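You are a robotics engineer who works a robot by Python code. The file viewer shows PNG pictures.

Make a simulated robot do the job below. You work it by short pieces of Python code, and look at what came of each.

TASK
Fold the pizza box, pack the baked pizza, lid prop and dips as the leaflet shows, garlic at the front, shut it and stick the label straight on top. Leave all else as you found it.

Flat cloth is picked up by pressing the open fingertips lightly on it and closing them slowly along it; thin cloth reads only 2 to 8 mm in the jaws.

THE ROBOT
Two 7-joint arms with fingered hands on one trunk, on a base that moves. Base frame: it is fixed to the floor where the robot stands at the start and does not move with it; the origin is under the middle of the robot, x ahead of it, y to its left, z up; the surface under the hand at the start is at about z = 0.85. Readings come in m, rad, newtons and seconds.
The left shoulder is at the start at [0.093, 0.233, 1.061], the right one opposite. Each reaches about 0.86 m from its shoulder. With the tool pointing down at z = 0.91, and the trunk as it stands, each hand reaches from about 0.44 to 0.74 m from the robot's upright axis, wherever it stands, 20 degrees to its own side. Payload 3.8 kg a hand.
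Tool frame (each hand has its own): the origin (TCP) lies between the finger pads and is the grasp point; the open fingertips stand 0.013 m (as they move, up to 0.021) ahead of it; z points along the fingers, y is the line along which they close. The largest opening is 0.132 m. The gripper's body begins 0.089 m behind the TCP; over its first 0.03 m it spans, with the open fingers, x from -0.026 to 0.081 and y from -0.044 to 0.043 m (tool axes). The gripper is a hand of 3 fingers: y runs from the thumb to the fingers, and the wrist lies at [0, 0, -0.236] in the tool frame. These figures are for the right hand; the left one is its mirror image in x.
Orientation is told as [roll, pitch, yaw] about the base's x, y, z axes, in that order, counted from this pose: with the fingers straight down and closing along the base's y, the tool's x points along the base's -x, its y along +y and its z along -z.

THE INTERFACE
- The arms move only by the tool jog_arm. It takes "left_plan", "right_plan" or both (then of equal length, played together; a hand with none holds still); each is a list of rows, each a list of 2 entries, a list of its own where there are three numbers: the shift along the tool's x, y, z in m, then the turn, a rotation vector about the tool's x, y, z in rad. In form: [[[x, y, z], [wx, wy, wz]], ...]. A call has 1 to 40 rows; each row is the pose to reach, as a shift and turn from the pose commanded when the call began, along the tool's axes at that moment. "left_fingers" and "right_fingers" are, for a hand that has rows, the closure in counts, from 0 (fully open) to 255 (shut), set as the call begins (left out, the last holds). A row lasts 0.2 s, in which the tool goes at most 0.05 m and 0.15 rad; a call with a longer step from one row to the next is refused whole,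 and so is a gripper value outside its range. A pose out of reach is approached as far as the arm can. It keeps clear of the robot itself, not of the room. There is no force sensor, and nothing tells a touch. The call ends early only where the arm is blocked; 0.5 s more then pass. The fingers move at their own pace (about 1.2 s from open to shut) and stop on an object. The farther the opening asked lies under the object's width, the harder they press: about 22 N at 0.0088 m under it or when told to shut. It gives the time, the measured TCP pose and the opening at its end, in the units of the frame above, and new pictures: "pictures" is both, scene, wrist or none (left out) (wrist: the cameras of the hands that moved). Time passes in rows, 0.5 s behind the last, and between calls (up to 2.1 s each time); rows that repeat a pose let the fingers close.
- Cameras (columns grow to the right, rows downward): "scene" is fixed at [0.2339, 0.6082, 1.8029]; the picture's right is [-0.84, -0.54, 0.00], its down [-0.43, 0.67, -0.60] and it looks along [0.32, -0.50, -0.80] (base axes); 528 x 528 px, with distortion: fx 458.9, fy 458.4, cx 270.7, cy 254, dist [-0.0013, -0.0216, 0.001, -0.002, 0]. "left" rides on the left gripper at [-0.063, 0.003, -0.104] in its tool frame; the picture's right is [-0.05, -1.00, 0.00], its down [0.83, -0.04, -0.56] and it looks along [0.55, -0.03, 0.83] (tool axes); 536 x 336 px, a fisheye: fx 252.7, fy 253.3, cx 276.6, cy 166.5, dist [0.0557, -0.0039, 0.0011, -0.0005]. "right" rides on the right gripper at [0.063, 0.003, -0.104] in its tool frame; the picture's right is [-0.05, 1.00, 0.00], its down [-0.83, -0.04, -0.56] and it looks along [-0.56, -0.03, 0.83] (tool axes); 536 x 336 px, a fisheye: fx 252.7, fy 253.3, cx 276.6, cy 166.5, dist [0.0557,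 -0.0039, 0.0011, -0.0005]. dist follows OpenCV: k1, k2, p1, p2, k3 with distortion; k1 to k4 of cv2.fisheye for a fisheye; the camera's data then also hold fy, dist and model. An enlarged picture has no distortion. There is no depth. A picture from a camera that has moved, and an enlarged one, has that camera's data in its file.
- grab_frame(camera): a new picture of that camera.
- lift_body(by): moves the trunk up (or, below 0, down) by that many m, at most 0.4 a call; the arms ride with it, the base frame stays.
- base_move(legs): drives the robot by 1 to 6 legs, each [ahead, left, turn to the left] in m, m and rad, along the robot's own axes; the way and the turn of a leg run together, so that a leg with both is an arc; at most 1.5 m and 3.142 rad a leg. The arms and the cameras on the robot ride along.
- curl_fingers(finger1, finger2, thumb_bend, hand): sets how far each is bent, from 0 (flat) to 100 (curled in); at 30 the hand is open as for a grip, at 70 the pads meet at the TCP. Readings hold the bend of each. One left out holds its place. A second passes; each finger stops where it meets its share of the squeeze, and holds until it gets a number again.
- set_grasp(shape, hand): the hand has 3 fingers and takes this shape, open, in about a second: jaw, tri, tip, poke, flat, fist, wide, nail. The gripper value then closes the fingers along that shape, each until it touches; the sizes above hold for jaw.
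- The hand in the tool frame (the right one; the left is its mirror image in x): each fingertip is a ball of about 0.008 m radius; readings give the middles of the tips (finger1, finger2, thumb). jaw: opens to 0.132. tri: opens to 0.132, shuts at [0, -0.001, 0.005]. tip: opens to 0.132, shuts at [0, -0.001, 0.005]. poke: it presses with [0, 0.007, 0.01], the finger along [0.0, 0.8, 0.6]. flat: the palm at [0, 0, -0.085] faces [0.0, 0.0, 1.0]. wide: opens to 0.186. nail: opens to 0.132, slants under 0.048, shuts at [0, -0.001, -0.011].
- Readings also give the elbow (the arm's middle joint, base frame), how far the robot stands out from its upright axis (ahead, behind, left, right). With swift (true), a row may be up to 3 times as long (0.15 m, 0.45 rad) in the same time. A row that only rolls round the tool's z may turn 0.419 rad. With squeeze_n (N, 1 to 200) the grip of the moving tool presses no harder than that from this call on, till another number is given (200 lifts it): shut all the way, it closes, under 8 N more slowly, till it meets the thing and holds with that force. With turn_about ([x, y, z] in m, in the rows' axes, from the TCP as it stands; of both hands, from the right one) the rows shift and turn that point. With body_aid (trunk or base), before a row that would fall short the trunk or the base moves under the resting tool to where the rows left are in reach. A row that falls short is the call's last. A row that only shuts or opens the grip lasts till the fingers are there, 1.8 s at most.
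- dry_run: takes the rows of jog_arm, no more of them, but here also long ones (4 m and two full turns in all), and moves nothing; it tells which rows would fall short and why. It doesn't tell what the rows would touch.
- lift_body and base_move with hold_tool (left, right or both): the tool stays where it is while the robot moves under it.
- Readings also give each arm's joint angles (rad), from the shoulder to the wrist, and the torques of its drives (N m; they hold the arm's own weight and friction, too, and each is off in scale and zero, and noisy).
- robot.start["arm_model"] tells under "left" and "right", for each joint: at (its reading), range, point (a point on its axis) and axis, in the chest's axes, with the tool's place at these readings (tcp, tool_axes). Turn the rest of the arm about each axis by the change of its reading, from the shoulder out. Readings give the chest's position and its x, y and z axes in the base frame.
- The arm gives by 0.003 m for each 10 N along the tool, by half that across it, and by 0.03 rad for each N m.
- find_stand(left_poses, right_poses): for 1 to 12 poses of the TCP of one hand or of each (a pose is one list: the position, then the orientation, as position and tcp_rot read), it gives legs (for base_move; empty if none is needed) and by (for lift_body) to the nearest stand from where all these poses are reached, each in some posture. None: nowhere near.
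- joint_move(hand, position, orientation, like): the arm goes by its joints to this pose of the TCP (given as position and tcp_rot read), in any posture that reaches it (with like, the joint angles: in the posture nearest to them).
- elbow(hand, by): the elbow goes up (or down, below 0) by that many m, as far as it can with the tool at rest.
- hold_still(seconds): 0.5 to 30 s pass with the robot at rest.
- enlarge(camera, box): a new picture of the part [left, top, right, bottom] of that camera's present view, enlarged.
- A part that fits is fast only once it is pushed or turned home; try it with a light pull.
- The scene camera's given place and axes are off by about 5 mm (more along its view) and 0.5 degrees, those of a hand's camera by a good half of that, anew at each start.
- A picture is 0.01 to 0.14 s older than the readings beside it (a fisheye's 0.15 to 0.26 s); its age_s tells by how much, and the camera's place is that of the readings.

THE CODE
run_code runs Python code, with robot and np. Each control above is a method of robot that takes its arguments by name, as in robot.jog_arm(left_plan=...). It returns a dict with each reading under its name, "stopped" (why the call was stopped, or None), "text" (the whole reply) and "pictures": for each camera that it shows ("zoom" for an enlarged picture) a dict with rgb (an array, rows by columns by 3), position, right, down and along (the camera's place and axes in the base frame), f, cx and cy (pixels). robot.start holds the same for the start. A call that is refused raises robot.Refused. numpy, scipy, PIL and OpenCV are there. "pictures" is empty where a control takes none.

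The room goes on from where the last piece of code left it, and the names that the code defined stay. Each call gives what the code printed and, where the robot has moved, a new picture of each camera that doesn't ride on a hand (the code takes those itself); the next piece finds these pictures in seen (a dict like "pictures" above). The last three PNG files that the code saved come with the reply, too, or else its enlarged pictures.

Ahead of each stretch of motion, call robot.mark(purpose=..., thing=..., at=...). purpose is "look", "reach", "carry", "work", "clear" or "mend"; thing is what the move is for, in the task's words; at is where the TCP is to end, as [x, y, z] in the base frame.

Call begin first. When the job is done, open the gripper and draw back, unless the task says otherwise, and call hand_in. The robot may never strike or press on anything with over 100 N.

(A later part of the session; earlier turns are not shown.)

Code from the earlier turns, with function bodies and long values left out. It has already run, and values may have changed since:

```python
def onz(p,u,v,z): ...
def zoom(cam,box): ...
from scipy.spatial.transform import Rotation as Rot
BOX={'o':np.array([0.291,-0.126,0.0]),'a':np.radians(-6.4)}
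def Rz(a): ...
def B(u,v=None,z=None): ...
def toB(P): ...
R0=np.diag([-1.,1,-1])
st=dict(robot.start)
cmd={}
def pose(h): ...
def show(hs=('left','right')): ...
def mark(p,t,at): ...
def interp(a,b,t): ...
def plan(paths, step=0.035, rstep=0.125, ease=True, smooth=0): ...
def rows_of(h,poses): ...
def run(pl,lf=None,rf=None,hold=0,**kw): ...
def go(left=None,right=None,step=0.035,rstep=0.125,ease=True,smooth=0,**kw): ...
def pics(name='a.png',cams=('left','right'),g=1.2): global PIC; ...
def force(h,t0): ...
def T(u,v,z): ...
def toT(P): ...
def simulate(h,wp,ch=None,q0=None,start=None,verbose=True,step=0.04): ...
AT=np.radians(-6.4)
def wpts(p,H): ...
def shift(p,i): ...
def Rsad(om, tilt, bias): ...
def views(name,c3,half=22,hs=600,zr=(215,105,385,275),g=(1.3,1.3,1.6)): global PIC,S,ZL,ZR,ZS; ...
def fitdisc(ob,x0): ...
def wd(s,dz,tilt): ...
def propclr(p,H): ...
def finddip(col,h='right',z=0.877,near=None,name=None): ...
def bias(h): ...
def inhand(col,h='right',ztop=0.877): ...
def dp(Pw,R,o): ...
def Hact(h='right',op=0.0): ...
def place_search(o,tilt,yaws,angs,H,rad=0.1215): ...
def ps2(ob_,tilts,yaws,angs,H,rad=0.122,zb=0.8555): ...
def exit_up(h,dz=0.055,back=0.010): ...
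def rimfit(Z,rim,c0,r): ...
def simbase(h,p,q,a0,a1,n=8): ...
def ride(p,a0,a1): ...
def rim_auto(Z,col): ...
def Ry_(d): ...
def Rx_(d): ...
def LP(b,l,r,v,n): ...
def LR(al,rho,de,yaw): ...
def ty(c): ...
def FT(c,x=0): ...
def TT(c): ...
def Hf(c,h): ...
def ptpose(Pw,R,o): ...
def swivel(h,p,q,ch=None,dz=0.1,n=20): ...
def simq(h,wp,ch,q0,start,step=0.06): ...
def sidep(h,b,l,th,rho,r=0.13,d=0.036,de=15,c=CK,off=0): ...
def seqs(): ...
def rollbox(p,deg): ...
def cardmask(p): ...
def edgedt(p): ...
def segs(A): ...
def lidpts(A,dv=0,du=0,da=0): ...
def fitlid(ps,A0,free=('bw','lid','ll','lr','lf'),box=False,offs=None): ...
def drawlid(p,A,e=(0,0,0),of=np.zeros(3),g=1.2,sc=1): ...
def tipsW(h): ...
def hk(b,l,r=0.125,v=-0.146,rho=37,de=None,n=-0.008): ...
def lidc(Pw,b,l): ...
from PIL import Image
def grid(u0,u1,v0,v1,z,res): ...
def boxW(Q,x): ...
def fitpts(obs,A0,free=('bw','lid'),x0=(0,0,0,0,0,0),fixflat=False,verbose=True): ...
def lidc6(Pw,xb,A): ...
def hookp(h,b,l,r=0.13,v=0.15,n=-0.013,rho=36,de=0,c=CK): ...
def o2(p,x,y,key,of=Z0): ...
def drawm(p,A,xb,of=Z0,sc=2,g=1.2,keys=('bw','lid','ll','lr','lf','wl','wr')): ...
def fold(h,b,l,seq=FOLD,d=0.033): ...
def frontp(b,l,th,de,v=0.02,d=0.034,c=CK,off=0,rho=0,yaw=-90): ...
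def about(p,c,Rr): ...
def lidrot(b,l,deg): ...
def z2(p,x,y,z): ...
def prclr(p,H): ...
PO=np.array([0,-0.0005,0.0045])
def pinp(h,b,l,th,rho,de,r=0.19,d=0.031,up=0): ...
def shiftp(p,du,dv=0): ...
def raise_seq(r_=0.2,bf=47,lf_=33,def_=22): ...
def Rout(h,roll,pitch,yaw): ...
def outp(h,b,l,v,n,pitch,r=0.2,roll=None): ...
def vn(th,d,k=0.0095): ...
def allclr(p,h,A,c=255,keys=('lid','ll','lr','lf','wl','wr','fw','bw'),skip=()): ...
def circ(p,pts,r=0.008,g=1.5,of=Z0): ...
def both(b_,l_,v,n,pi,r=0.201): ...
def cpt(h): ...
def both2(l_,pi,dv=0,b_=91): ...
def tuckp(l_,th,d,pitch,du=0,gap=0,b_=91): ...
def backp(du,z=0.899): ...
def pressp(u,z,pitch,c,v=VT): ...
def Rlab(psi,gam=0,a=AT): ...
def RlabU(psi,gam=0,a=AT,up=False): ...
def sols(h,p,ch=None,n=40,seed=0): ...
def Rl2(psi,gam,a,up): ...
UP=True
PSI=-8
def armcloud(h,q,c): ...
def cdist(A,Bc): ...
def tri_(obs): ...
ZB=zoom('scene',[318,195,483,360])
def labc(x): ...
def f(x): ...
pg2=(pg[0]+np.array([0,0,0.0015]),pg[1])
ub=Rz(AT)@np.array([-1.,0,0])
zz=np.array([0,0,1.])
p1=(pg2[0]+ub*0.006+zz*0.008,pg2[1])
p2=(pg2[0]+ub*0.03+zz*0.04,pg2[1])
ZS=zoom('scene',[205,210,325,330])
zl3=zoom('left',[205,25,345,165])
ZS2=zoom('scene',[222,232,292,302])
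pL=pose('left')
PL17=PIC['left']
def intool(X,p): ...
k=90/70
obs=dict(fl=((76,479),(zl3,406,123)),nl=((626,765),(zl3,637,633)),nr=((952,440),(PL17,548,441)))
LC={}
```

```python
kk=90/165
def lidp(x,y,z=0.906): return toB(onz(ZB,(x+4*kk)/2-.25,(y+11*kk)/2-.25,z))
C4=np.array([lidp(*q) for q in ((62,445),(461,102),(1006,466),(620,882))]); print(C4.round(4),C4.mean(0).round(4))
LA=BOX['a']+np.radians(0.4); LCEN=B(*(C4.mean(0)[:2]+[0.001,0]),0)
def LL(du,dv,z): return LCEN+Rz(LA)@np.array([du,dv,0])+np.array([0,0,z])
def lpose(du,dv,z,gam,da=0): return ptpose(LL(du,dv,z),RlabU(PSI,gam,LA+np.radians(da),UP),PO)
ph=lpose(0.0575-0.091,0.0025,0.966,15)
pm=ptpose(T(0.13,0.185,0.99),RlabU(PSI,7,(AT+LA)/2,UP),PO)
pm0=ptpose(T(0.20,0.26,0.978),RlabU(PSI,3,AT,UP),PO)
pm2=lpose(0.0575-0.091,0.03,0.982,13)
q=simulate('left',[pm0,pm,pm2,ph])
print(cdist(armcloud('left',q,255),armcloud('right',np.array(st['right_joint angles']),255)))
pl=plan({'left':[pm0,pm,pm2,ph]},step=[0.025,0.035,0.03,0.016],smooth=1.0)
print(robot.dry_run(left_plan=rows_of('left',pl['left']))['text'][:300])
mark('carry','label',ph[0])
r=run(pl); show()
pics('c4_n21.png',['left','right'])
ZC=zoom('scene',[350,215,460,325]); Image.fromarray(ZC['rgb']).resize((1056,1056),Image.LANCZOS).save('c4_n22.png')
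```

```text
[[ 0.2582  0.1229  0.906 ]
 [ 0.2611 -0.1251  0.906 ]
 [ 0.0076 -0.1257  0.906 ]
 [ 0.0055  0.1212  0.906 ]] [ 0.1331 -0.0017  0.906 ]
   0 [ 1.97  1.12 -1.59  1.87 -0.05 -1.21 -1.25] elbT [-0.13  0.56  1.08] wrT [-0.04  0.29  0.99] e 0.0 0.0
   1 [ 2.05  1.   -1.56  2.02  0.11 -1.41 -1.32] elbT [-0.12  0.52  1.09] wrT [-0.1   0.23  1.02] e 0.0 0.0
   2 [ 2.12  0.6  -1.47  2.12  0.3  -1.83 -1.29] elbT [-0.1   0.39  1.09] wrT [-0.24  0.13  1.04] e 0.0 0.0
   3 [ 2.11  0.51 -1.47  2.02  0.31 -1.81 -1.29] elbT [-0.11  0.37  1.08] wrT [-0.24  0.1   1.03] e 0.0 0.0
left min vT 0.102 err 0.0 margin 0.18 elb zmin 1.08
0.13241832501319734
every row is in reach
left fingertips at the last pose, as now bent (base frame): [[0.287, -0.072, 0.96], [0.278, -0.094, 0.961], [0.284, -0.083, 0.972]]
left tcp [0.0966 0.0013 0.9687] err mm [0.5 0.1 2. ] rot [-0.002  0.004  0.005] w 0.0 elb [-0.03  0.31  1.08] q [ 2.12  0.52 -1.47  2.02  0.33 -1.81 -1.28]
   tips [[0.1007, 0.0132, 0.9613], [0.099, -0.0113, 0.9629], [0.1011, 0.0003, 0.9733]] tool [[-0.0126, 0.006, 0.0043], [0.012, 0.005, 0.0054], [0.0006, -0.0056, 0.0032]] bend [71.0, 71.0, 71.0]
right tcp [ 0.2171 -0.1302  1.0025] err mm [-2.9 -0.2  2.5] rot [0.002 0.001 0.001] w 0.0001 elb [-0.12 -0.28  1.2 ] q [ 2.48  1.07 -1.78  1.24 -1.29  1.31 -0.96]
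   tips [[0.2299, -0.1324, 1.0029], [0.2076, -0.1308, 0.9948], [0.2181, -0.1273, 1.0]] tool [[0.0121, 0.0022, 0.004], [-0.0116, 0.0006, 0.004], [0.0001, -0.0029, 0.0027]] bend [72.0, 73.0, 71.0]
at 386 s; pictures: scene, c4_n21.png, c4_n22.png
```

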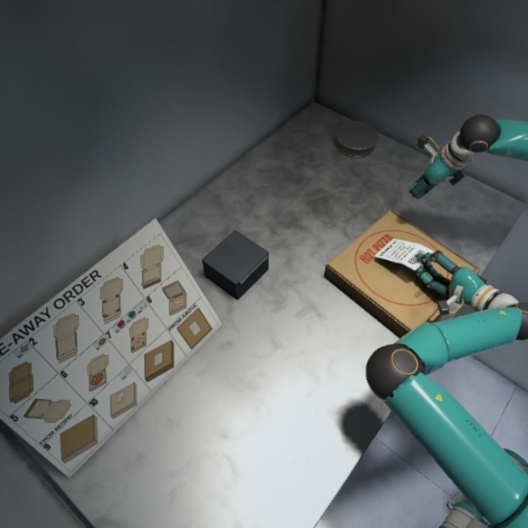

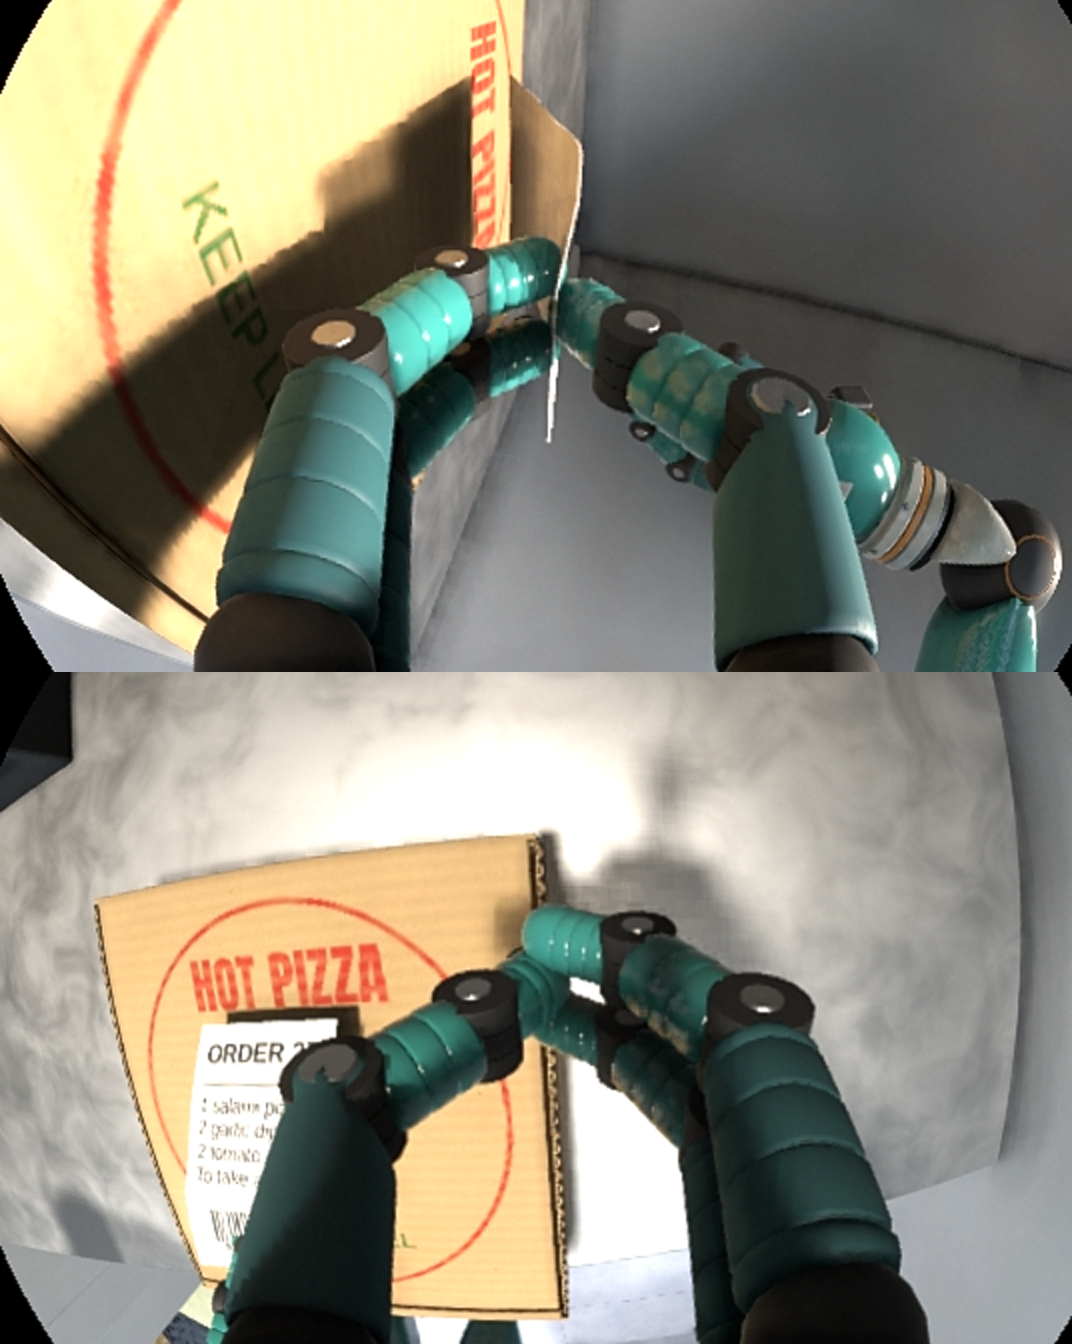

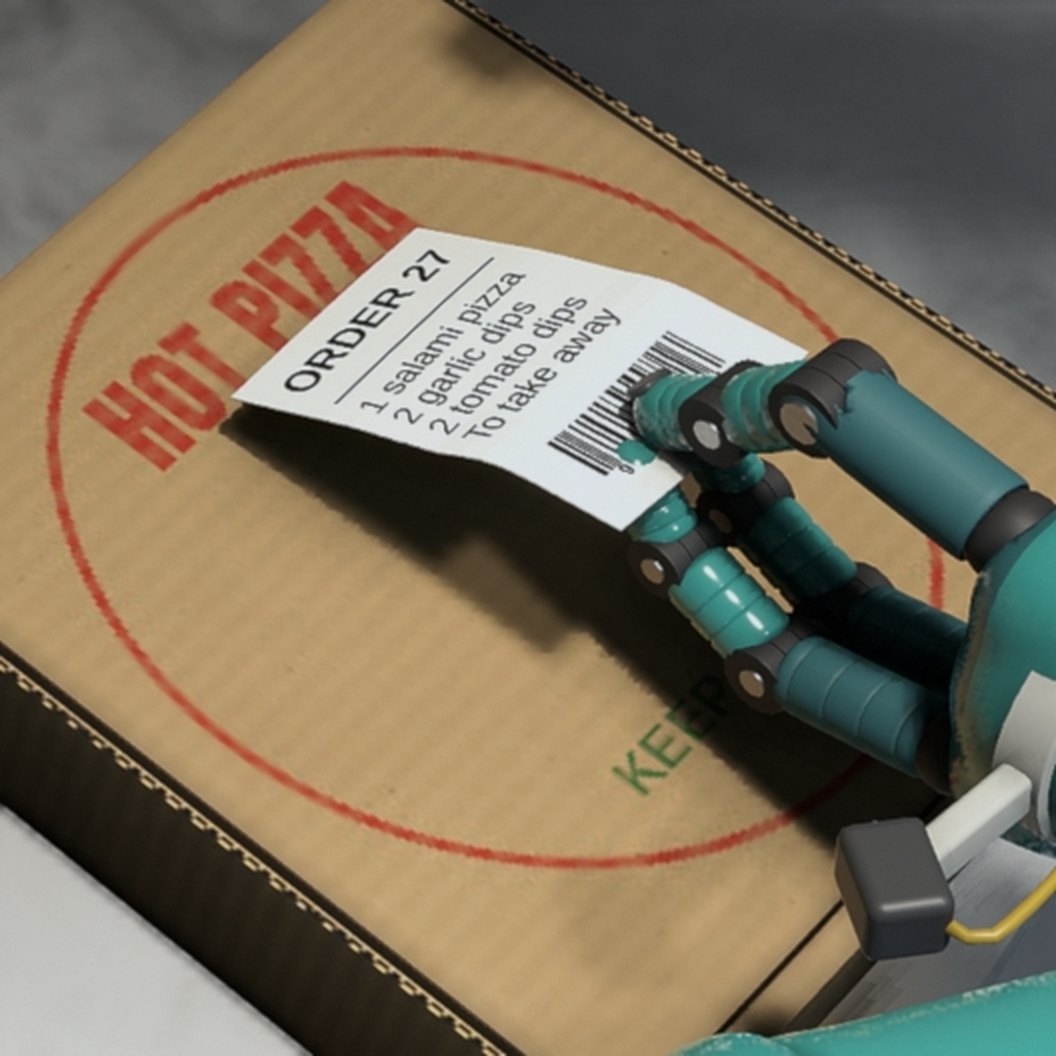

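```python
zr=zoom('right',[70,120,230,280]); Image.fromarray(zr['rgb']).resize((1072,1072),Image.LANCZOS).save('c4_n23.png')
zl4=zoom('left',[205,0,345,140]); Image.fromarray(zl4['rgb']).resize((1072,1072),Image.LANCZOS).save('c4_n24.png')
```

```text
at 386 s; pictures: c4_n23.png, c4_n24.png
```

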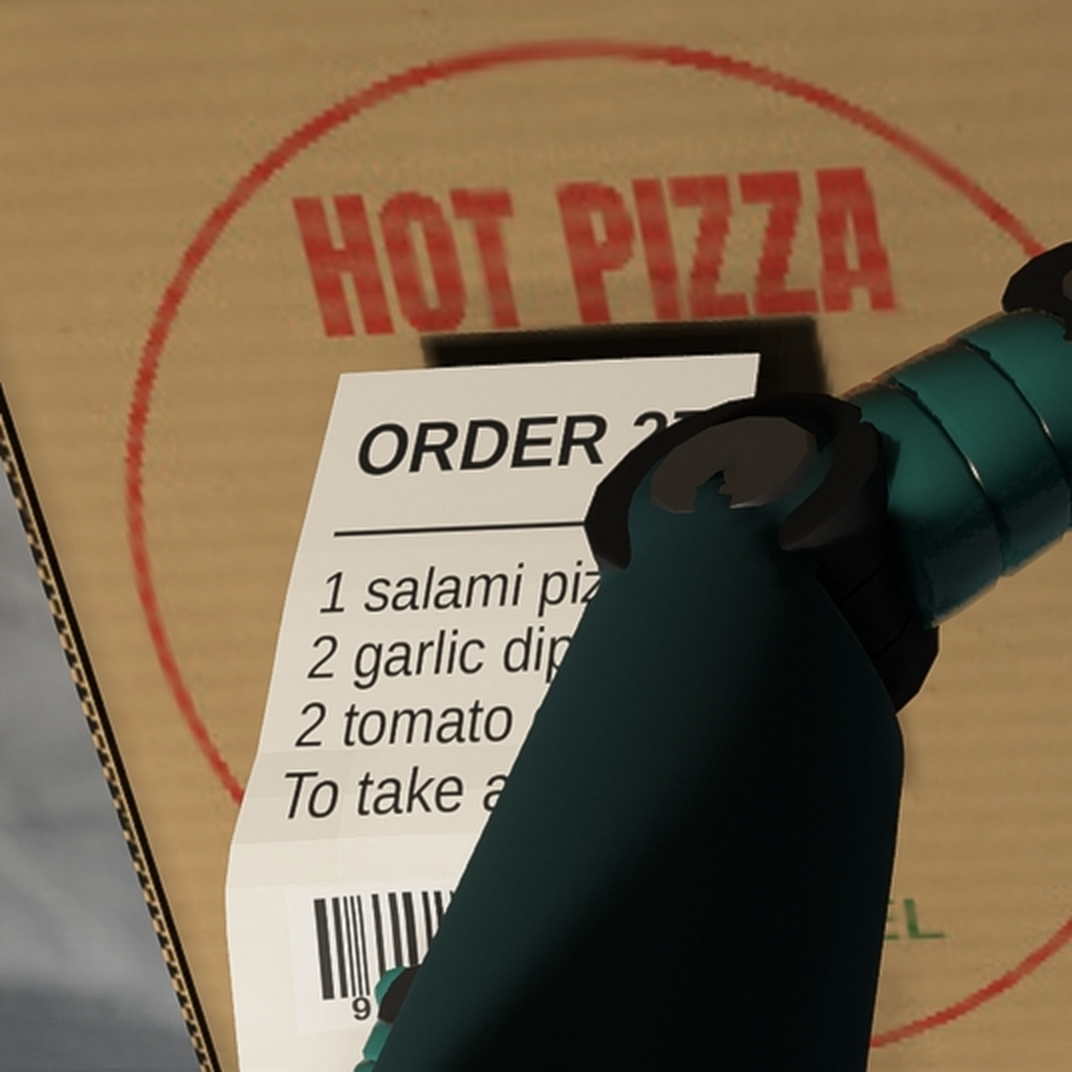

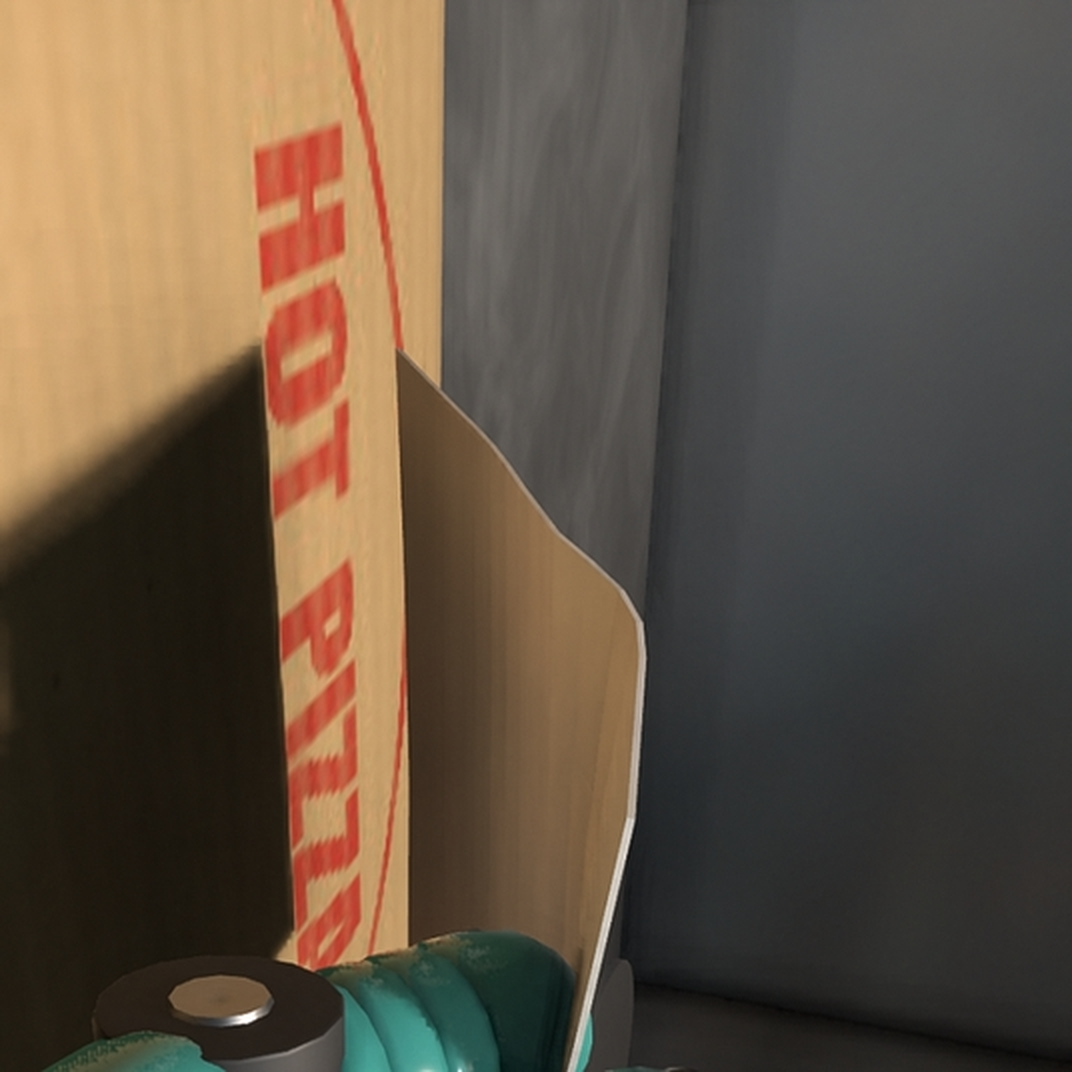

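```python
def toL(X): return (np.array(X)-LCEN)@Rz(LA)
def shifted(p,d):
    q=dict(p); q['position']=np.array(p['position'])+d; return q
kc=90/110
Htl=onz(ZC,(83+4*kc)/2-.25,(408+11*kc)/2-.25,0.906); Hbl=onz(ZC,(163+4*kc)/2-.25,(472+11*kc)/2-.25,0.906)
print('H',toL(Htl).round(4),toL(Hbl).round(4))
dR=[Htl-onz(zr,292/2-.25,198/2-.25,0.906),Hbl-onz(zr,327/2-.25,338/2-.25,0.906)]; print('right off',np.round(dR,4))
print('A br (right)',toL(onz(zr,897/2-.25,308/2-.25,0.906)+np.mean(dR,0)).round(4))
for nm,a,b in (('Htl',(83,408),(340,124)),('Hbl',(163,472),(254,150))):
    X,res=tri_([(ZC,a[0]+4*kc,a[1]+11*kc),(zl4,*b)]); print('scene+left',nm,toL(X).round(4),res)
zrs=shifted(zr,np.mean(dR,0))
for nm,a,b,c in (('fl',(230,398),(341,374),(398,349)),('fr',(418,227),(760,353),None),('nl',(622,531),None,(631,820))):
    if b: X,res=tri_([(ZC,a[0]+4*kc,a[1]+11*kc),(zrs,*b)]); print(nm,'s+r',toL(X).round(4),res)
    if c: X,res=tri_([(ZC,a[0]+4*kc,a[1]+11*kc),(zl4,*c)]); print(nm,'s+l',toL(X).round(4),res)
X,res=tri_([(ZC,809+4*kc,356+11*kc),(PIC['left'],548,441)]); print('nr',toL(X).round(4),res)
pL=pose('left'); print('pinch',toL(pL[0]+pL[1]@PO).round(4))
```

```text
H [0.0867 0.0541 0.906 ] [0.06   0.0551 0.906 ]
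right off [[ 0.0004 -0.0048  0.    ]
 [ 0.0008 -0.0039  0.    ]]
A br (right) [ 0.0603 -0.0555  0.906 ]
scene+left Htl [0.0873 0.0525 0.9052] [0.0008, 0.0008]
scene+left Hbl [0.0606 0.0532 0.9054] [0.0013, 0.0013]
fl s+r [0.057  0.0377 0.924 ] [0.0003, 0.0003]
fl s+l [0.057  0.0363 0.9233] [0.0006, 0.0006]
fr s+r [ 0.0572 -0.0385  0.9258] [0.0007, 0.0007]
nl s+l [-0.0465  0.0385  0.9743] [0.0003, 0.0003]
nr [-0.0467 -0.0357  0.9724] [0.0008, 0.0008]
pinch [-0.033   0.0026  0.968 ]
at 386 s; pictures: none, as the robot has not moved
```

```python
ER=Rz(BOX['a'])@np.array([-0.0028,-0.0003,0.0025])
def rpress(du,dv,ztip,pitch=0):
    R=Rz(LA)@Ry_(-pitch)@Rz(np.pi)@R0
    return (LL(du,dv,ztip+0.008)-R@np.array([0,0.0005,0.004])-ER,R)
print(Rot.from_matrix(cmd['right'][1]@rpress(0,0,0,20)[1].T).as_rotvec().round(3))
l0=lpose(-0.0335,0.0025,0.956,15); l1=lpose(-0.0335,0.0025,0.9465,15); l2=lpose(-0.0365,0.0025,0.939,24); l3=lpose(-0.038,0.0025,0.9335,31)
for p in (l1,l2,l3):
    H=Hf(255,'left'); Q=toB(wpts(p,H)); print('clr',round((Q[:,2]-H[:,3]).min()-0.906,4))
r0=rpress(0.07,-0.085,0.985,15); r1=rpress(0.052,-0.04,0.97,8); r2=rpress(0.042,-0.008,0.948,2); r3=rpress(0.039,0,0.927,0)
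ql=simulate('left',[l0,l1,l2,l3],verbose=False); qr=simulate('right',[r0,r1,r2,r3],verbose=False); print(ql.round(2),qr.round(2))
qr2=simulate('right',[rpress(0.039,0,0.904,0)],q0=qr,start=r3,verbose=False)
print(cdist(armcloud('left',ql,255),armcloud('right',qr2,255)))
pl=plan({'left':[l0,l1,l2,l3],'right':[r0,r1,r2,r3]},step=[0.025,0.02,0.015,0.01],rstep=0.07,smooth=0.6); print(len(pl['left']))
print(robot.dry_run(left_plan=rows_of('left',pl['left']),right_plan=rows_of('right',pl['right']))['text'][:400])
```

```text
[ 0.    -0.    -0.007]
clr 0.0077
clr 0.0091
clr 0.0074
left min vT 0.099 err 0.0 margin 0.2 elb zmin 1.07
right min vT -0.189 err 0.0 margin 0.47 elb zmin 1.17
[ 2.07  0.54 -1.34  1.97  0.57 -1.72 -1.35] [ 2.39  0.69 -1.75  0.96 -1.09  1.53 -0.9 ]
right min vT -0.106 err 0.0 margin 0.52 elb zmin 1.16
0.03654445006800967
11
every row is in reach
left fingertips at the last pose, as now bent (base frame): [[0.28, -0.071, 0.927], [0.272, -0.093, 0.929], [0.281, -0.083, 0.939]]
right fingertips at the last pose, as now bent (base frame): [[0.364, -0.107, 0.933], [0.341, -0.1, 0.933], [0.354, -0.099, 0.935]]
at 386 s; pictures: scene
```

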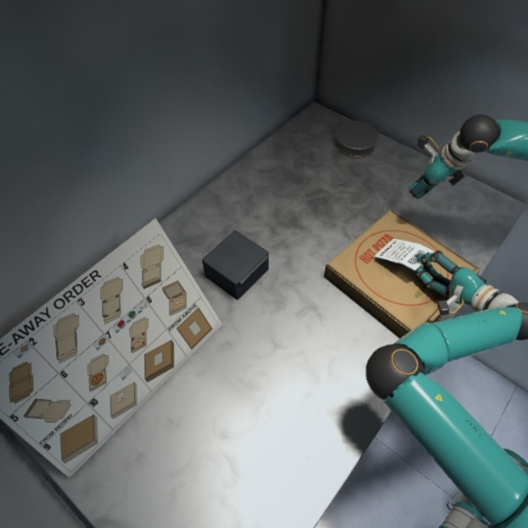

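```python
mark('carry','label',l3[0])
r=run(pl); show()
pics('c4_n25.png',['left','right'])
ZC=zoom('scene',[350,215,460,325]); Image.fromarray(ZC['rgb']).resize((1056,1056),Image.LANCZOS).save('c4_n26.png')
print(toL(np.array(tipsW('right'))).round(4)); t0R=np.array(st['right_joint torques'])
```

```text
left tcp [9.330e-02 5.000e-04 9.354e-01] err mm [ 1.3 -0.7  0. ] rot [0.003 0.002 0.001] w 0.0 elb [-0.03  0.32  1.07] q [ 2.07  0.53 -1.34  1.96  0.57 -1.72 -1.35]
   tips [[0.0953, 0.0124, 0.9272], [0.094, -0.0121, 0.9292], [0.0989, -0.0005, 0.9386]] tool [[-0.0126, 0.006, 0.0043], [0.012, 0.005, 0.0054], [0.0006, -0.0056, 0.0032]] bend [71.0, 71.0, 71.0]
right tcp [ 0.1738 -0.0017  0.9367] err mm [-2.1 -1.1  0.2] rot [ 0.002 -0.004 -0.   ] w 0.0001 elb [-0.07 -0.17  1.17] q [ 2.39  0.7  -1.75  0.98 -1.09  1.52 -0.89]
   tips [[0.1859, -0.0038, 0.9327], [0.1622, -0.0024, 0.9327], [0.1739, 0.0012, 0.934]] tool [[0.0121, 0.0022, 0.004], [-0.0116, 0.0006, 0.004], [0.0001, -0.0029, 0.0027]] bend [72.0, 73.0, 71.0]
[[ 5.180e-02 -2.500e-03  9.327e-01]
 [ 2.810e-02 -9.000e-04  9.327e-01]
 [ 3.980e-02  2.600e-03  9.340e-01]]
at 389 s; pictures: scene, c4_n25.png, c4_n26.png
```

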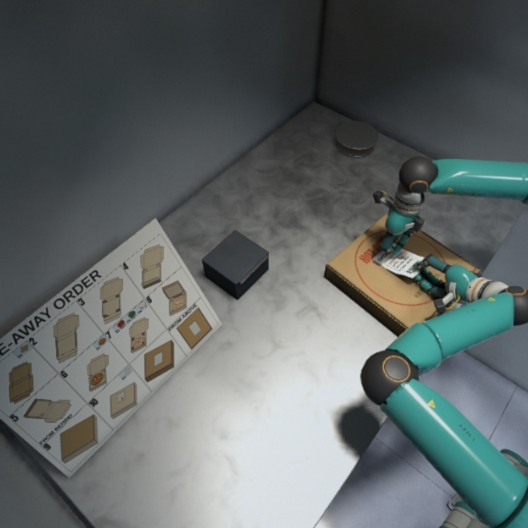

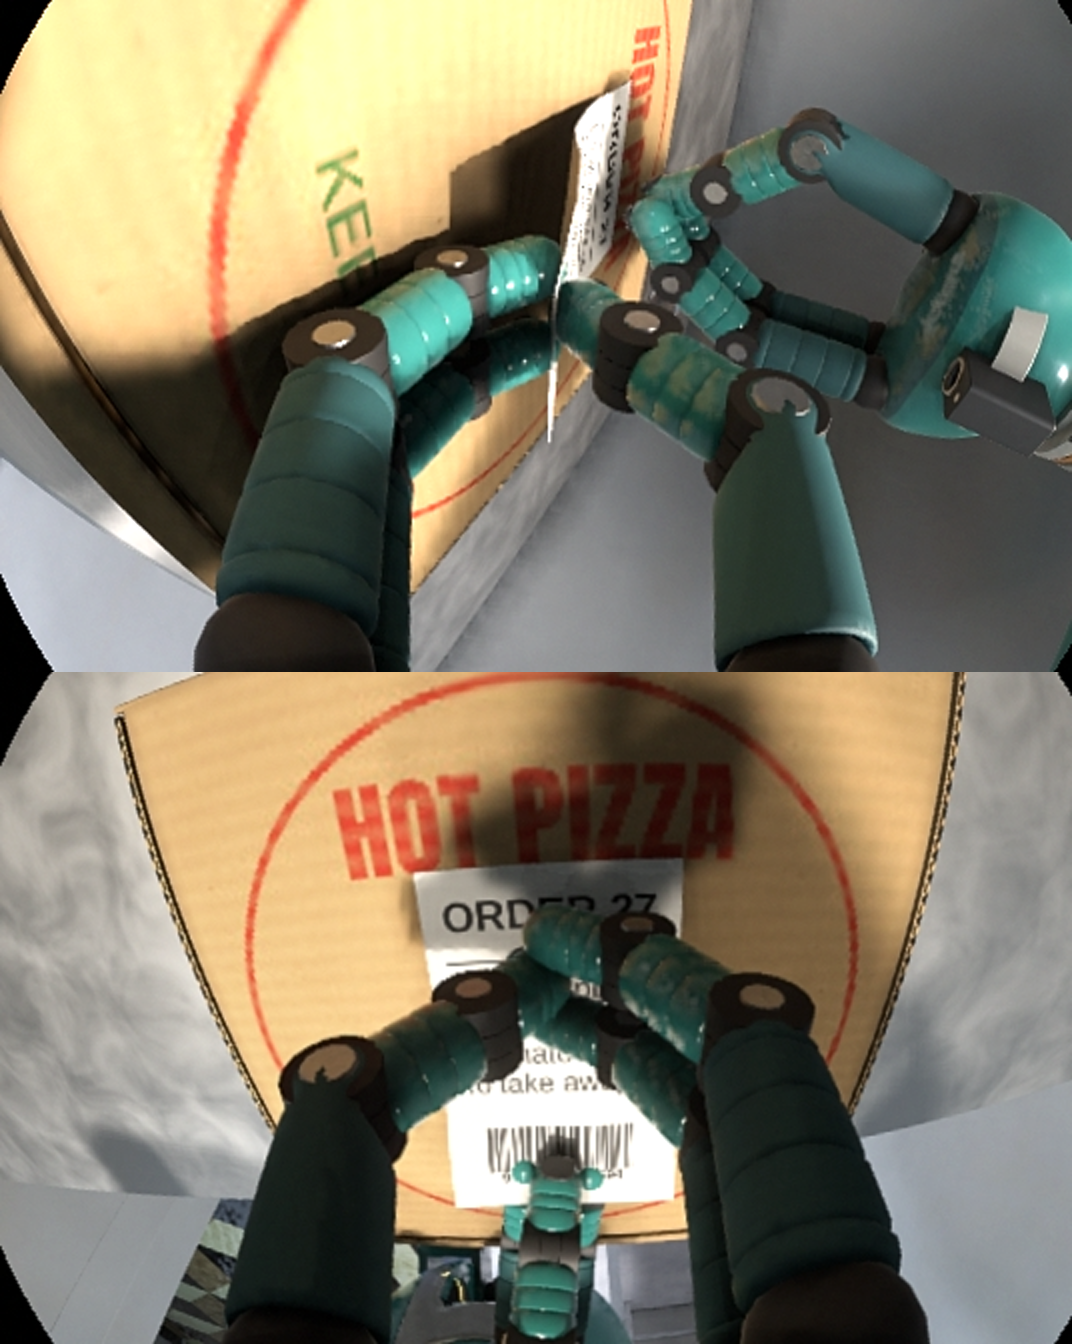

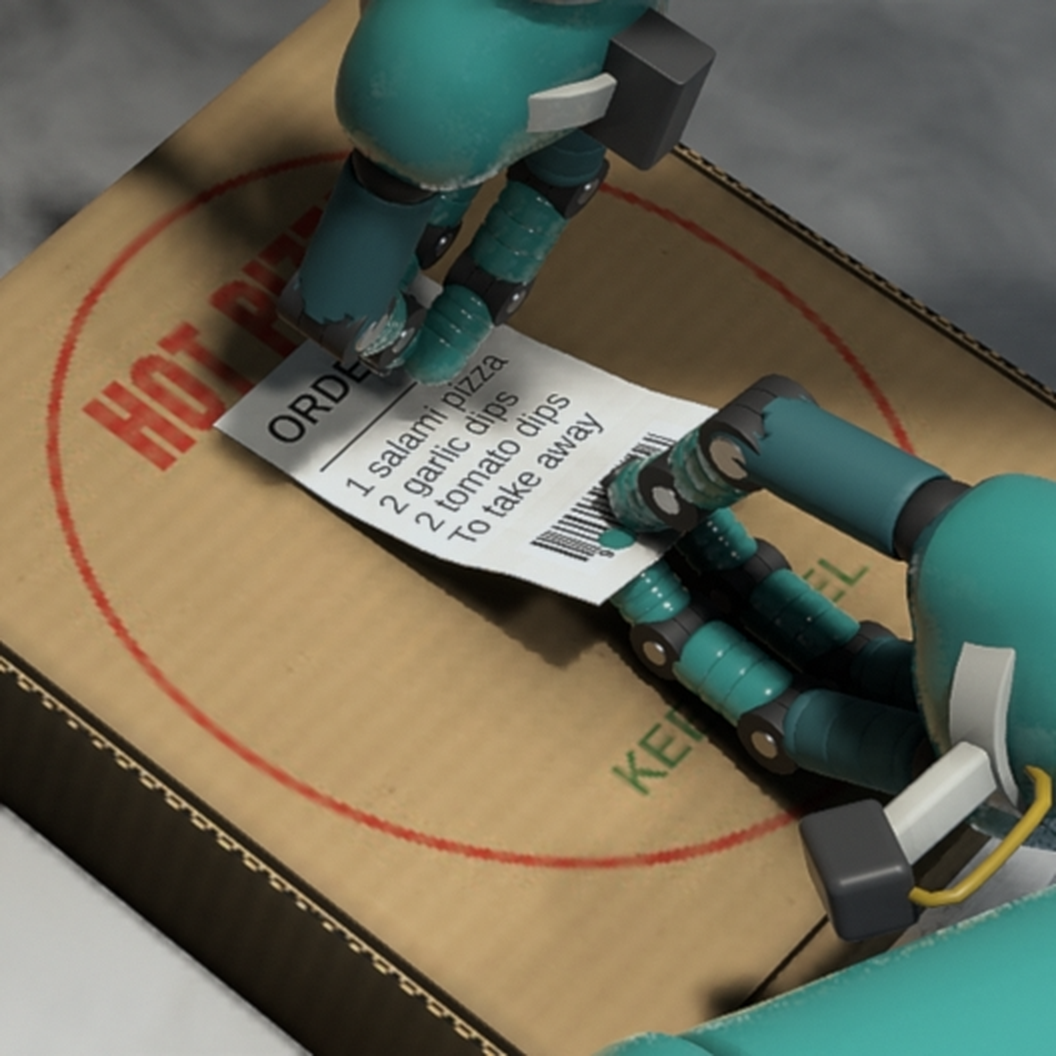

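```python
ER=Rz(BOX['a'])@np.array([-0.0021,-0.0011,0.0010])
ra=rpress(0.039,0,0.911,0); rb=rpress(0.039,0,0.9035,0)
mark('work','label',rb[0])
r=go(right=[ra,rb],step=[0.008,0.003],ease=False,hold=1); show()
print(toL(np.array(tipsW('right'))).round(4),force('right',t0R))
pics('c4_n27.png',['left','right'])
ZC=zoom('scene',[318,195,483,360]); Image.fromarray(ZC['rgb']).resize((1056,1056),Image.LANCZOS).save('c4_n28.png')
```

```text
left tcp [0.0933 0.001  0.9355] err mm [ 1.3 -0.1  0.1] rot [ 0.002 -0.001  0.   ] w 0.0 elb [-0.03  0.32  1.07] q [ 2.07  0.53 -1.34  1.96  0.57 -1.72 -1.35]
   tips [[0.0953, 0.0129, 0.9273], [0.094, -0.0116, 0.9293], [0.0989, 0.0, 0.9387]] tool [[-0.0126, 0.006, 0.0043], [0.012, 0.005, 0.0054], [0.0006, -0.0056, 0.0032]] bend [71.0, 71.0, 71.0]
right tcp [ 0.174  -0.0013  0.9194] err mm [-1.2 -1.5  4.9] rot [ 0.003 -0.005 -0.003] w 0.0001 elb [-0.07 -0.17  1.17] q [ 2.37  0.7  -1.75  1.01 -1.1   1.49 -0.88]
   tips [[0.1861, -0.0034, 0.9154], [0.1624, -0.0019, 0.9154], [0.1741, 0.0017, 0.9167]] tool [[0.0121, 0.0022, 0.004], [-0.0116, 0.0006, 0.004], [0.0001, -0.0029, 0.0027]] bend [72.0, 73.0, 71.0]
[[ 5.200e-02 -2.100e-03  9.154e-01]
 [ 2.830e-02 -4.000e-04  9.154e-01]
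 [ 4.000e-02  3.100e-03  9.167e-01]] [ 0.1 -0.7  6.2]
at 390 s; pictures: scene, c4_n27.png, c4_n28.png
```

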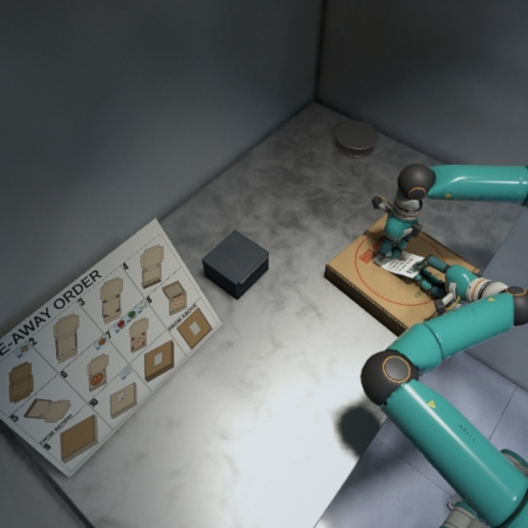

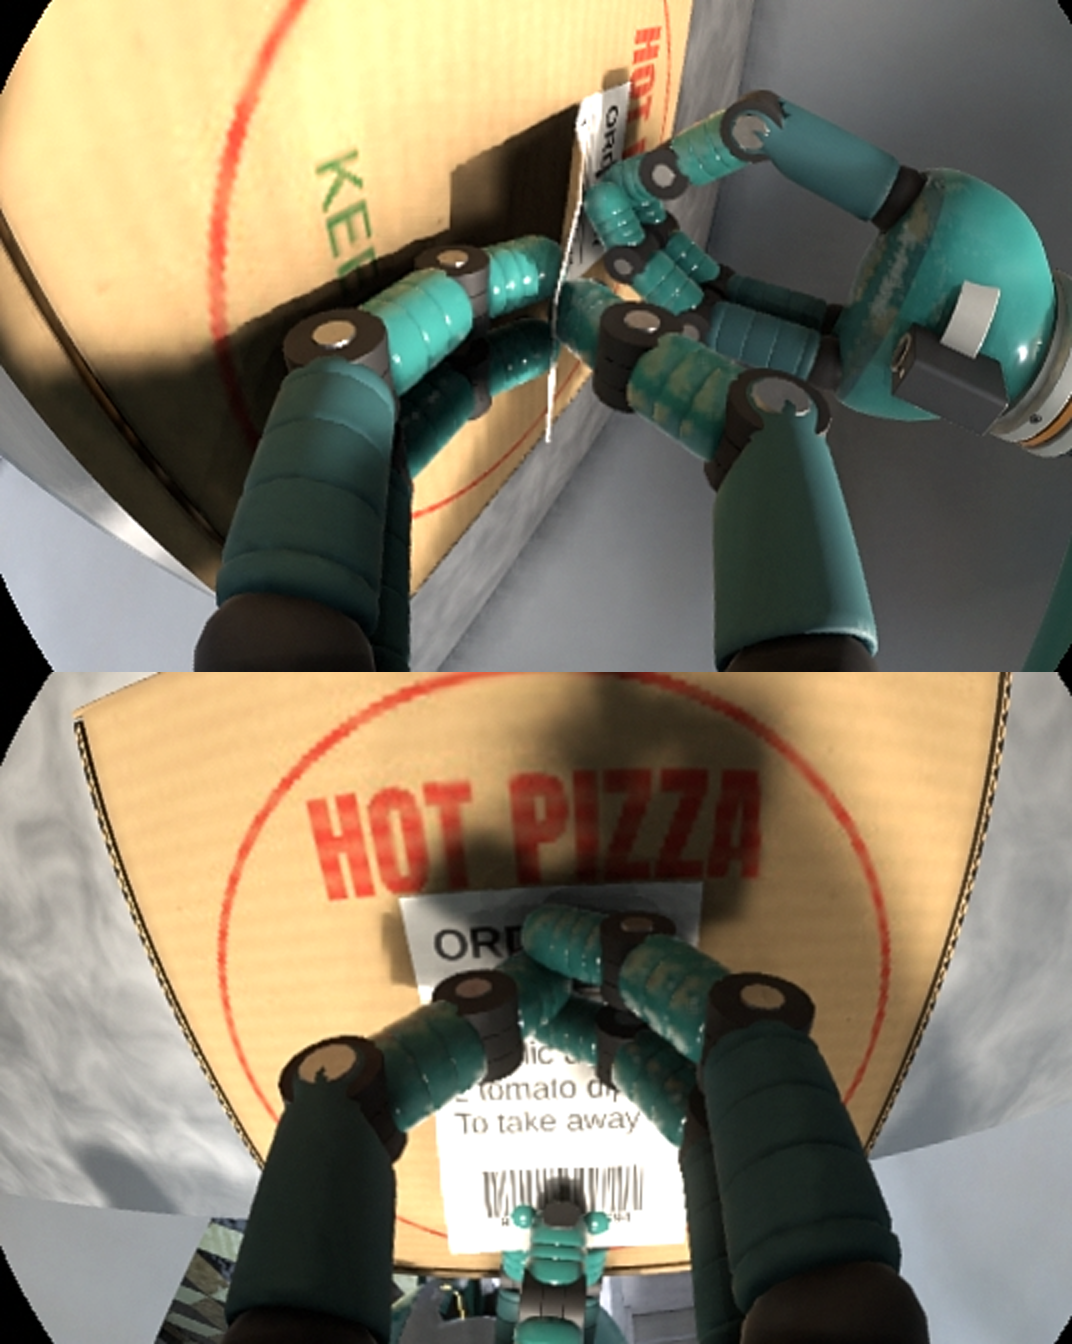

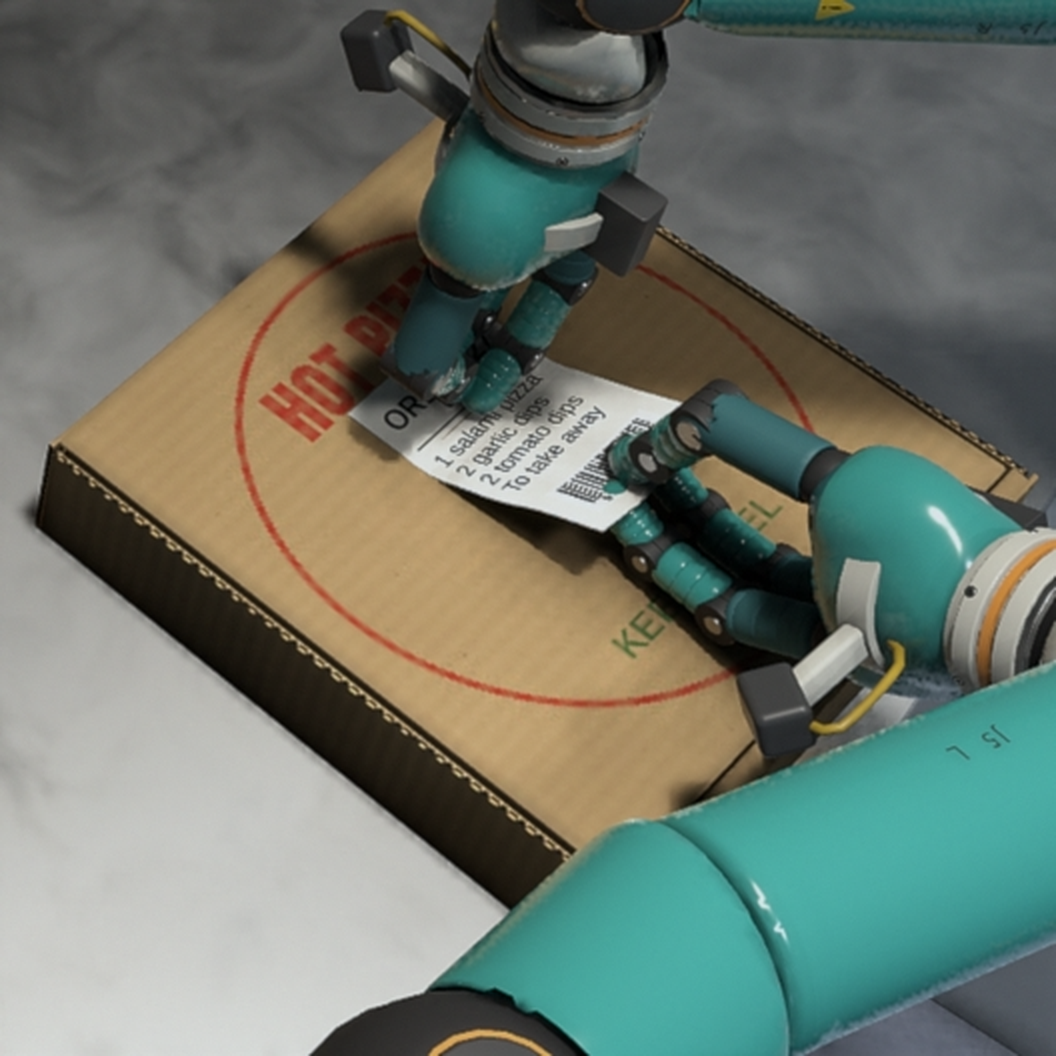

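```python
p0=cmd['left']; back=-p0[1][:,2]; ubx=Rz(LA)@np.array([-1.,0,0])
d=(back+ubx); d-= (Rz(LA)@np.array([0,1.,0]))*(d@(Rz(LA)@np.array([0,1.,0]))); d/=np.linalg.norm(d)
la=(p0[0]+np.array([0,0,0.0015]),p0[1]); lb=(p0[0]+d*0.008+np.array([0,0,0.003]),p0[1]); lc_=(p0[0]+d*0.055+np.array([0,0,0.004]),p0[1])
simulate('left',[lc_])
pl={'left':[la,la,lb]+[interp(lb,lc_,t) for t in (0.25,0.55,0.85,1)]}
mark('clear','label',lc_[0])
r=run(pl,lf=222); show()
pics('c4_n29.png',['left','right'])
ZC=zoom('scene',[350,215,460,325]); Image.fromarray(ZC['rgb']).resize((1056,1056),Image.LANCZOS).save('c4_n30.png')
```

```text
0 [ 2.1   0.49 -1.3   2.09  0.63 -1.89 -1.27] elbT [-0.11  0.36  1.08] wrT [-0.27  0.11  1.07] e 0.0 0.0
left min vT 0.102 err 0.0 margin 0.12 elb zmin 1.07
left tcp [0.0396 0.0011 0.955 ] err mm [0.6 0.3 1. ] rot [ 0.002 -0.001  0.   ] w 0.0182 elb [-0.04  0.3   1.1 ] q [ 2.17  0.5  -1.35  2.09  0.68 -1.85 -1.22]
   tips [[0.0378, 0.0126, 0.9367], [0.034, -0.0108, 0.9381], [0.0533, 0.0003, 0.9682]] tool [[-0.0125, 0.0166, 0.0063], [0.0112, 0.0174, 0.0054], [0.0002, -0.0183, 0.005]] bend [65.0, 65.0, 64.0]
right tcp [ 1.731e-01 -6.000e-04  9.190e-01] err mm [-2.1 -0.8  4.5] rot [ 0.003 -0.005 -0.003] w 0.0001 elb [-0.07 -0.17  1.16] q [ 2.37  0.7  -1.75  1.01 -1.1   1.49 -0.87]
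   tips [[0.1852, -0.0028, 0.915], [0.1615, -0.0013, 0.915], [0.1732, 0.0023, 0.9163]] tool [[0.0121, 0.0022, 0.004], [-0.0116, 0.0006, 0.004], [0.0001, -0.0029, 0.0027]] bend [72.0, 73.0, 72.0]
at 393 s; pictures: scene, c4_n29.png, c4_n30.png
```

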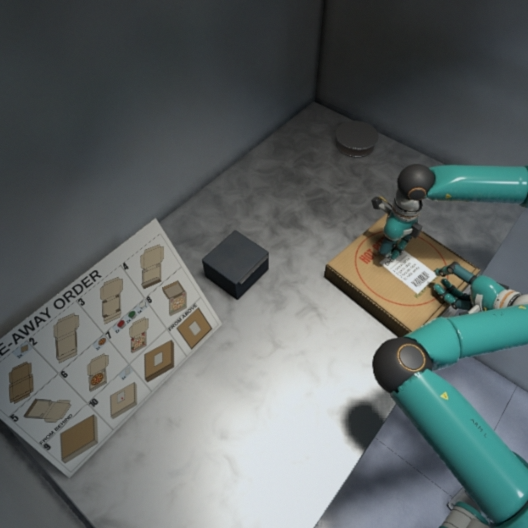

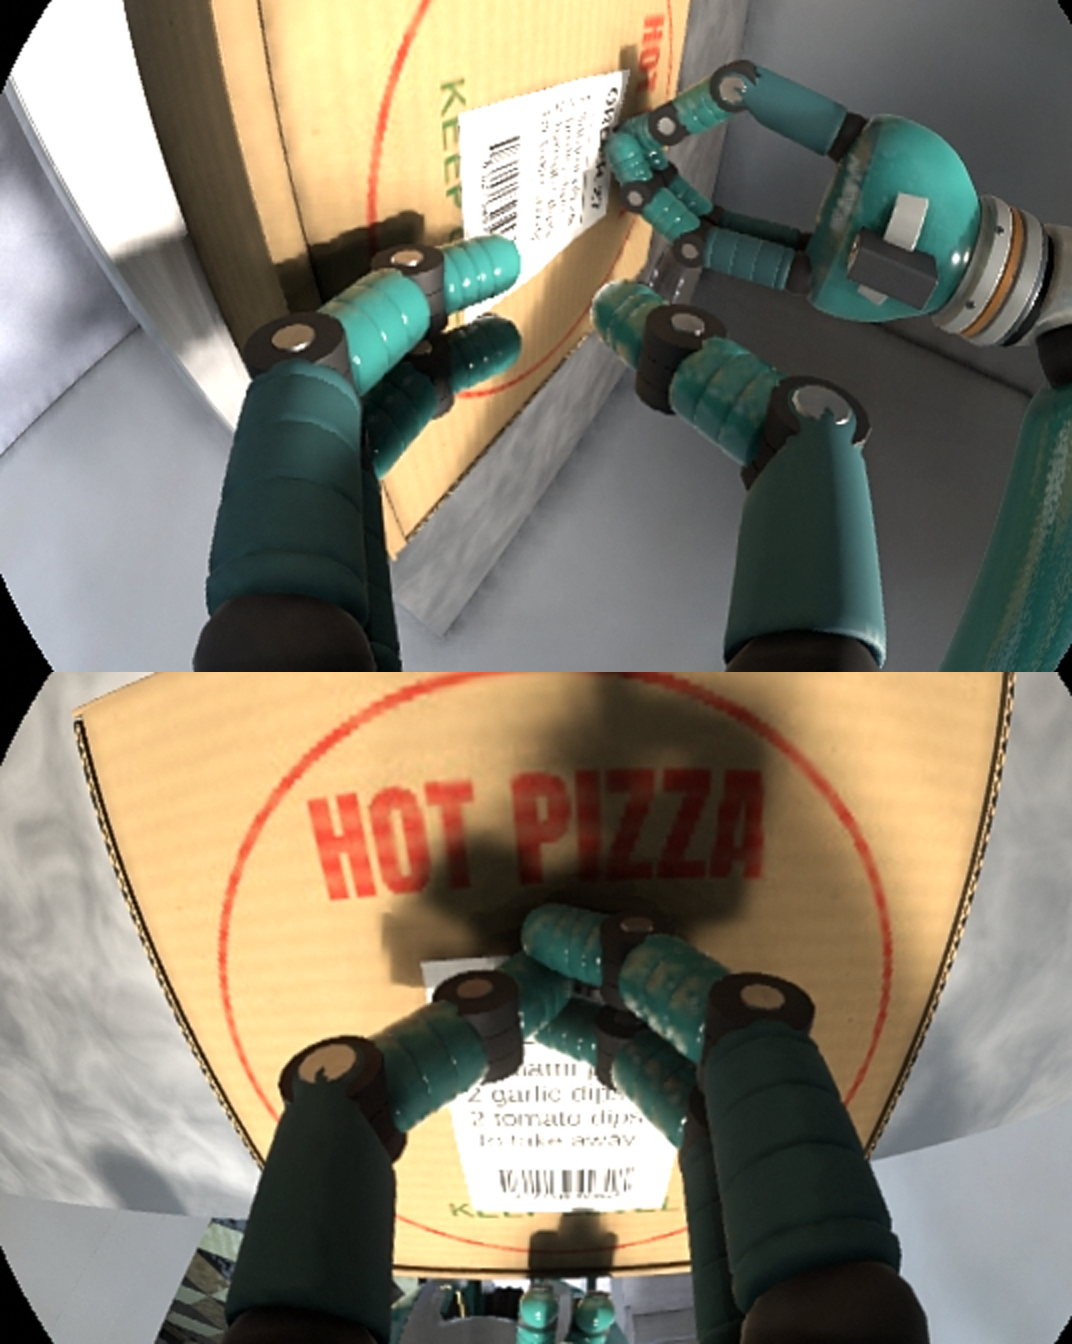

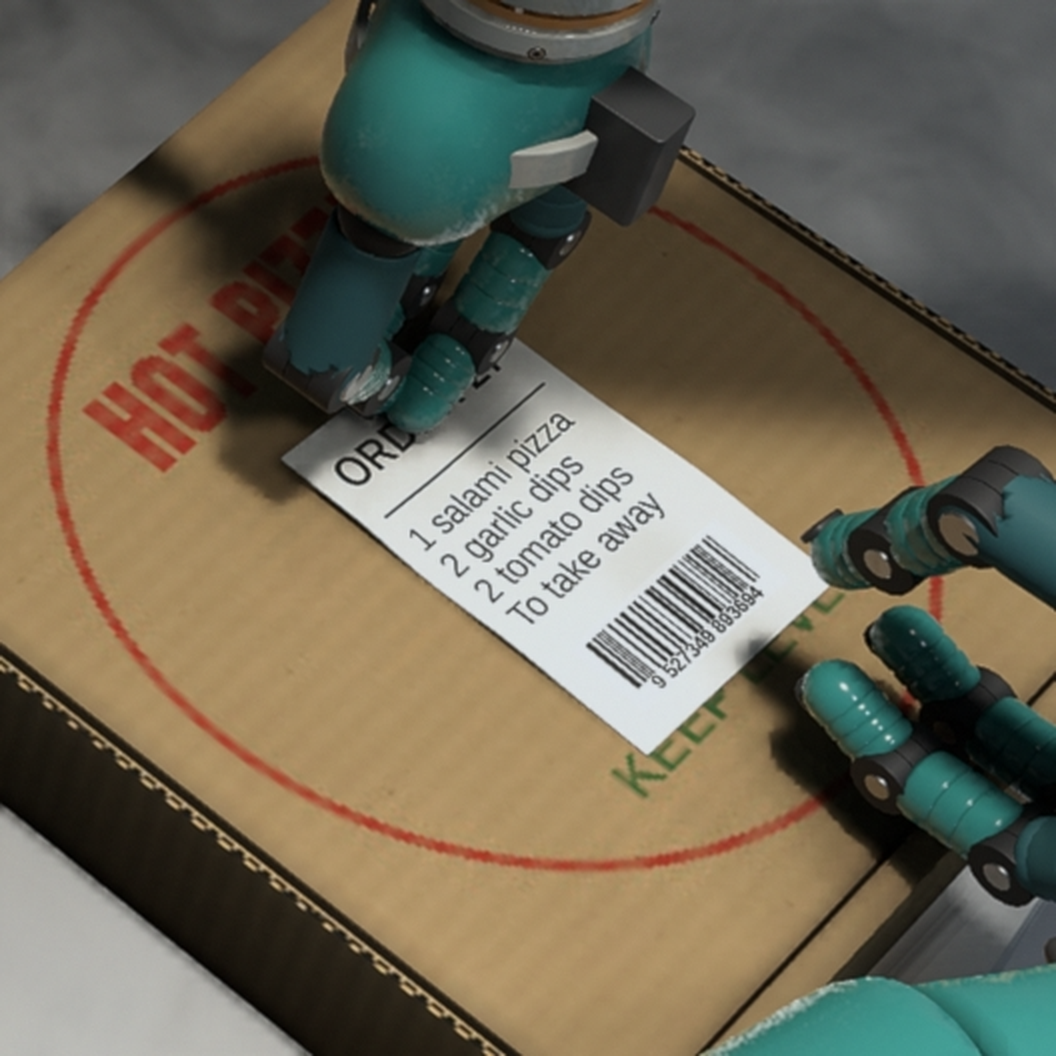

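```python
for nm,(x,y) in dict(fl=(281,459),nl=(648,754),nr=(836,587)).items(): print(nm,toL(onz(ZC,(x+4*kc)/2-.25,(y+11*kc)/2-.25,0.9065)).round(4))
print('H',toL(onz(ZC,(83+4*kc)/2-.25,(408+11*kc)/2-.25,0.906)).round(4),force('right',t0R))
zl5=zoom('left',[215,20,335,140]); Image.fromarray(zl5['rgb']).resize((1072,1072),Image.LANCZOS).save('c4_n31.png')
ZD=zoom('scene',[372,243,442,313]); Image.fromarray(ZD['rgb']).resize((1056,1056),Image.LANCZOS).save('c4_n32.png')
```

```text
fl [0.0417 0.031  0.9065]
nl [-0.0733  0.0371  0.9065]
nr [-0.0773 -0.0363  0.9065]
H [0.0867 0.0541 0.906 ] [-0.   0.1  5.8]
at 393 s; pictures: c4_n31.png, c4_n32.png
```

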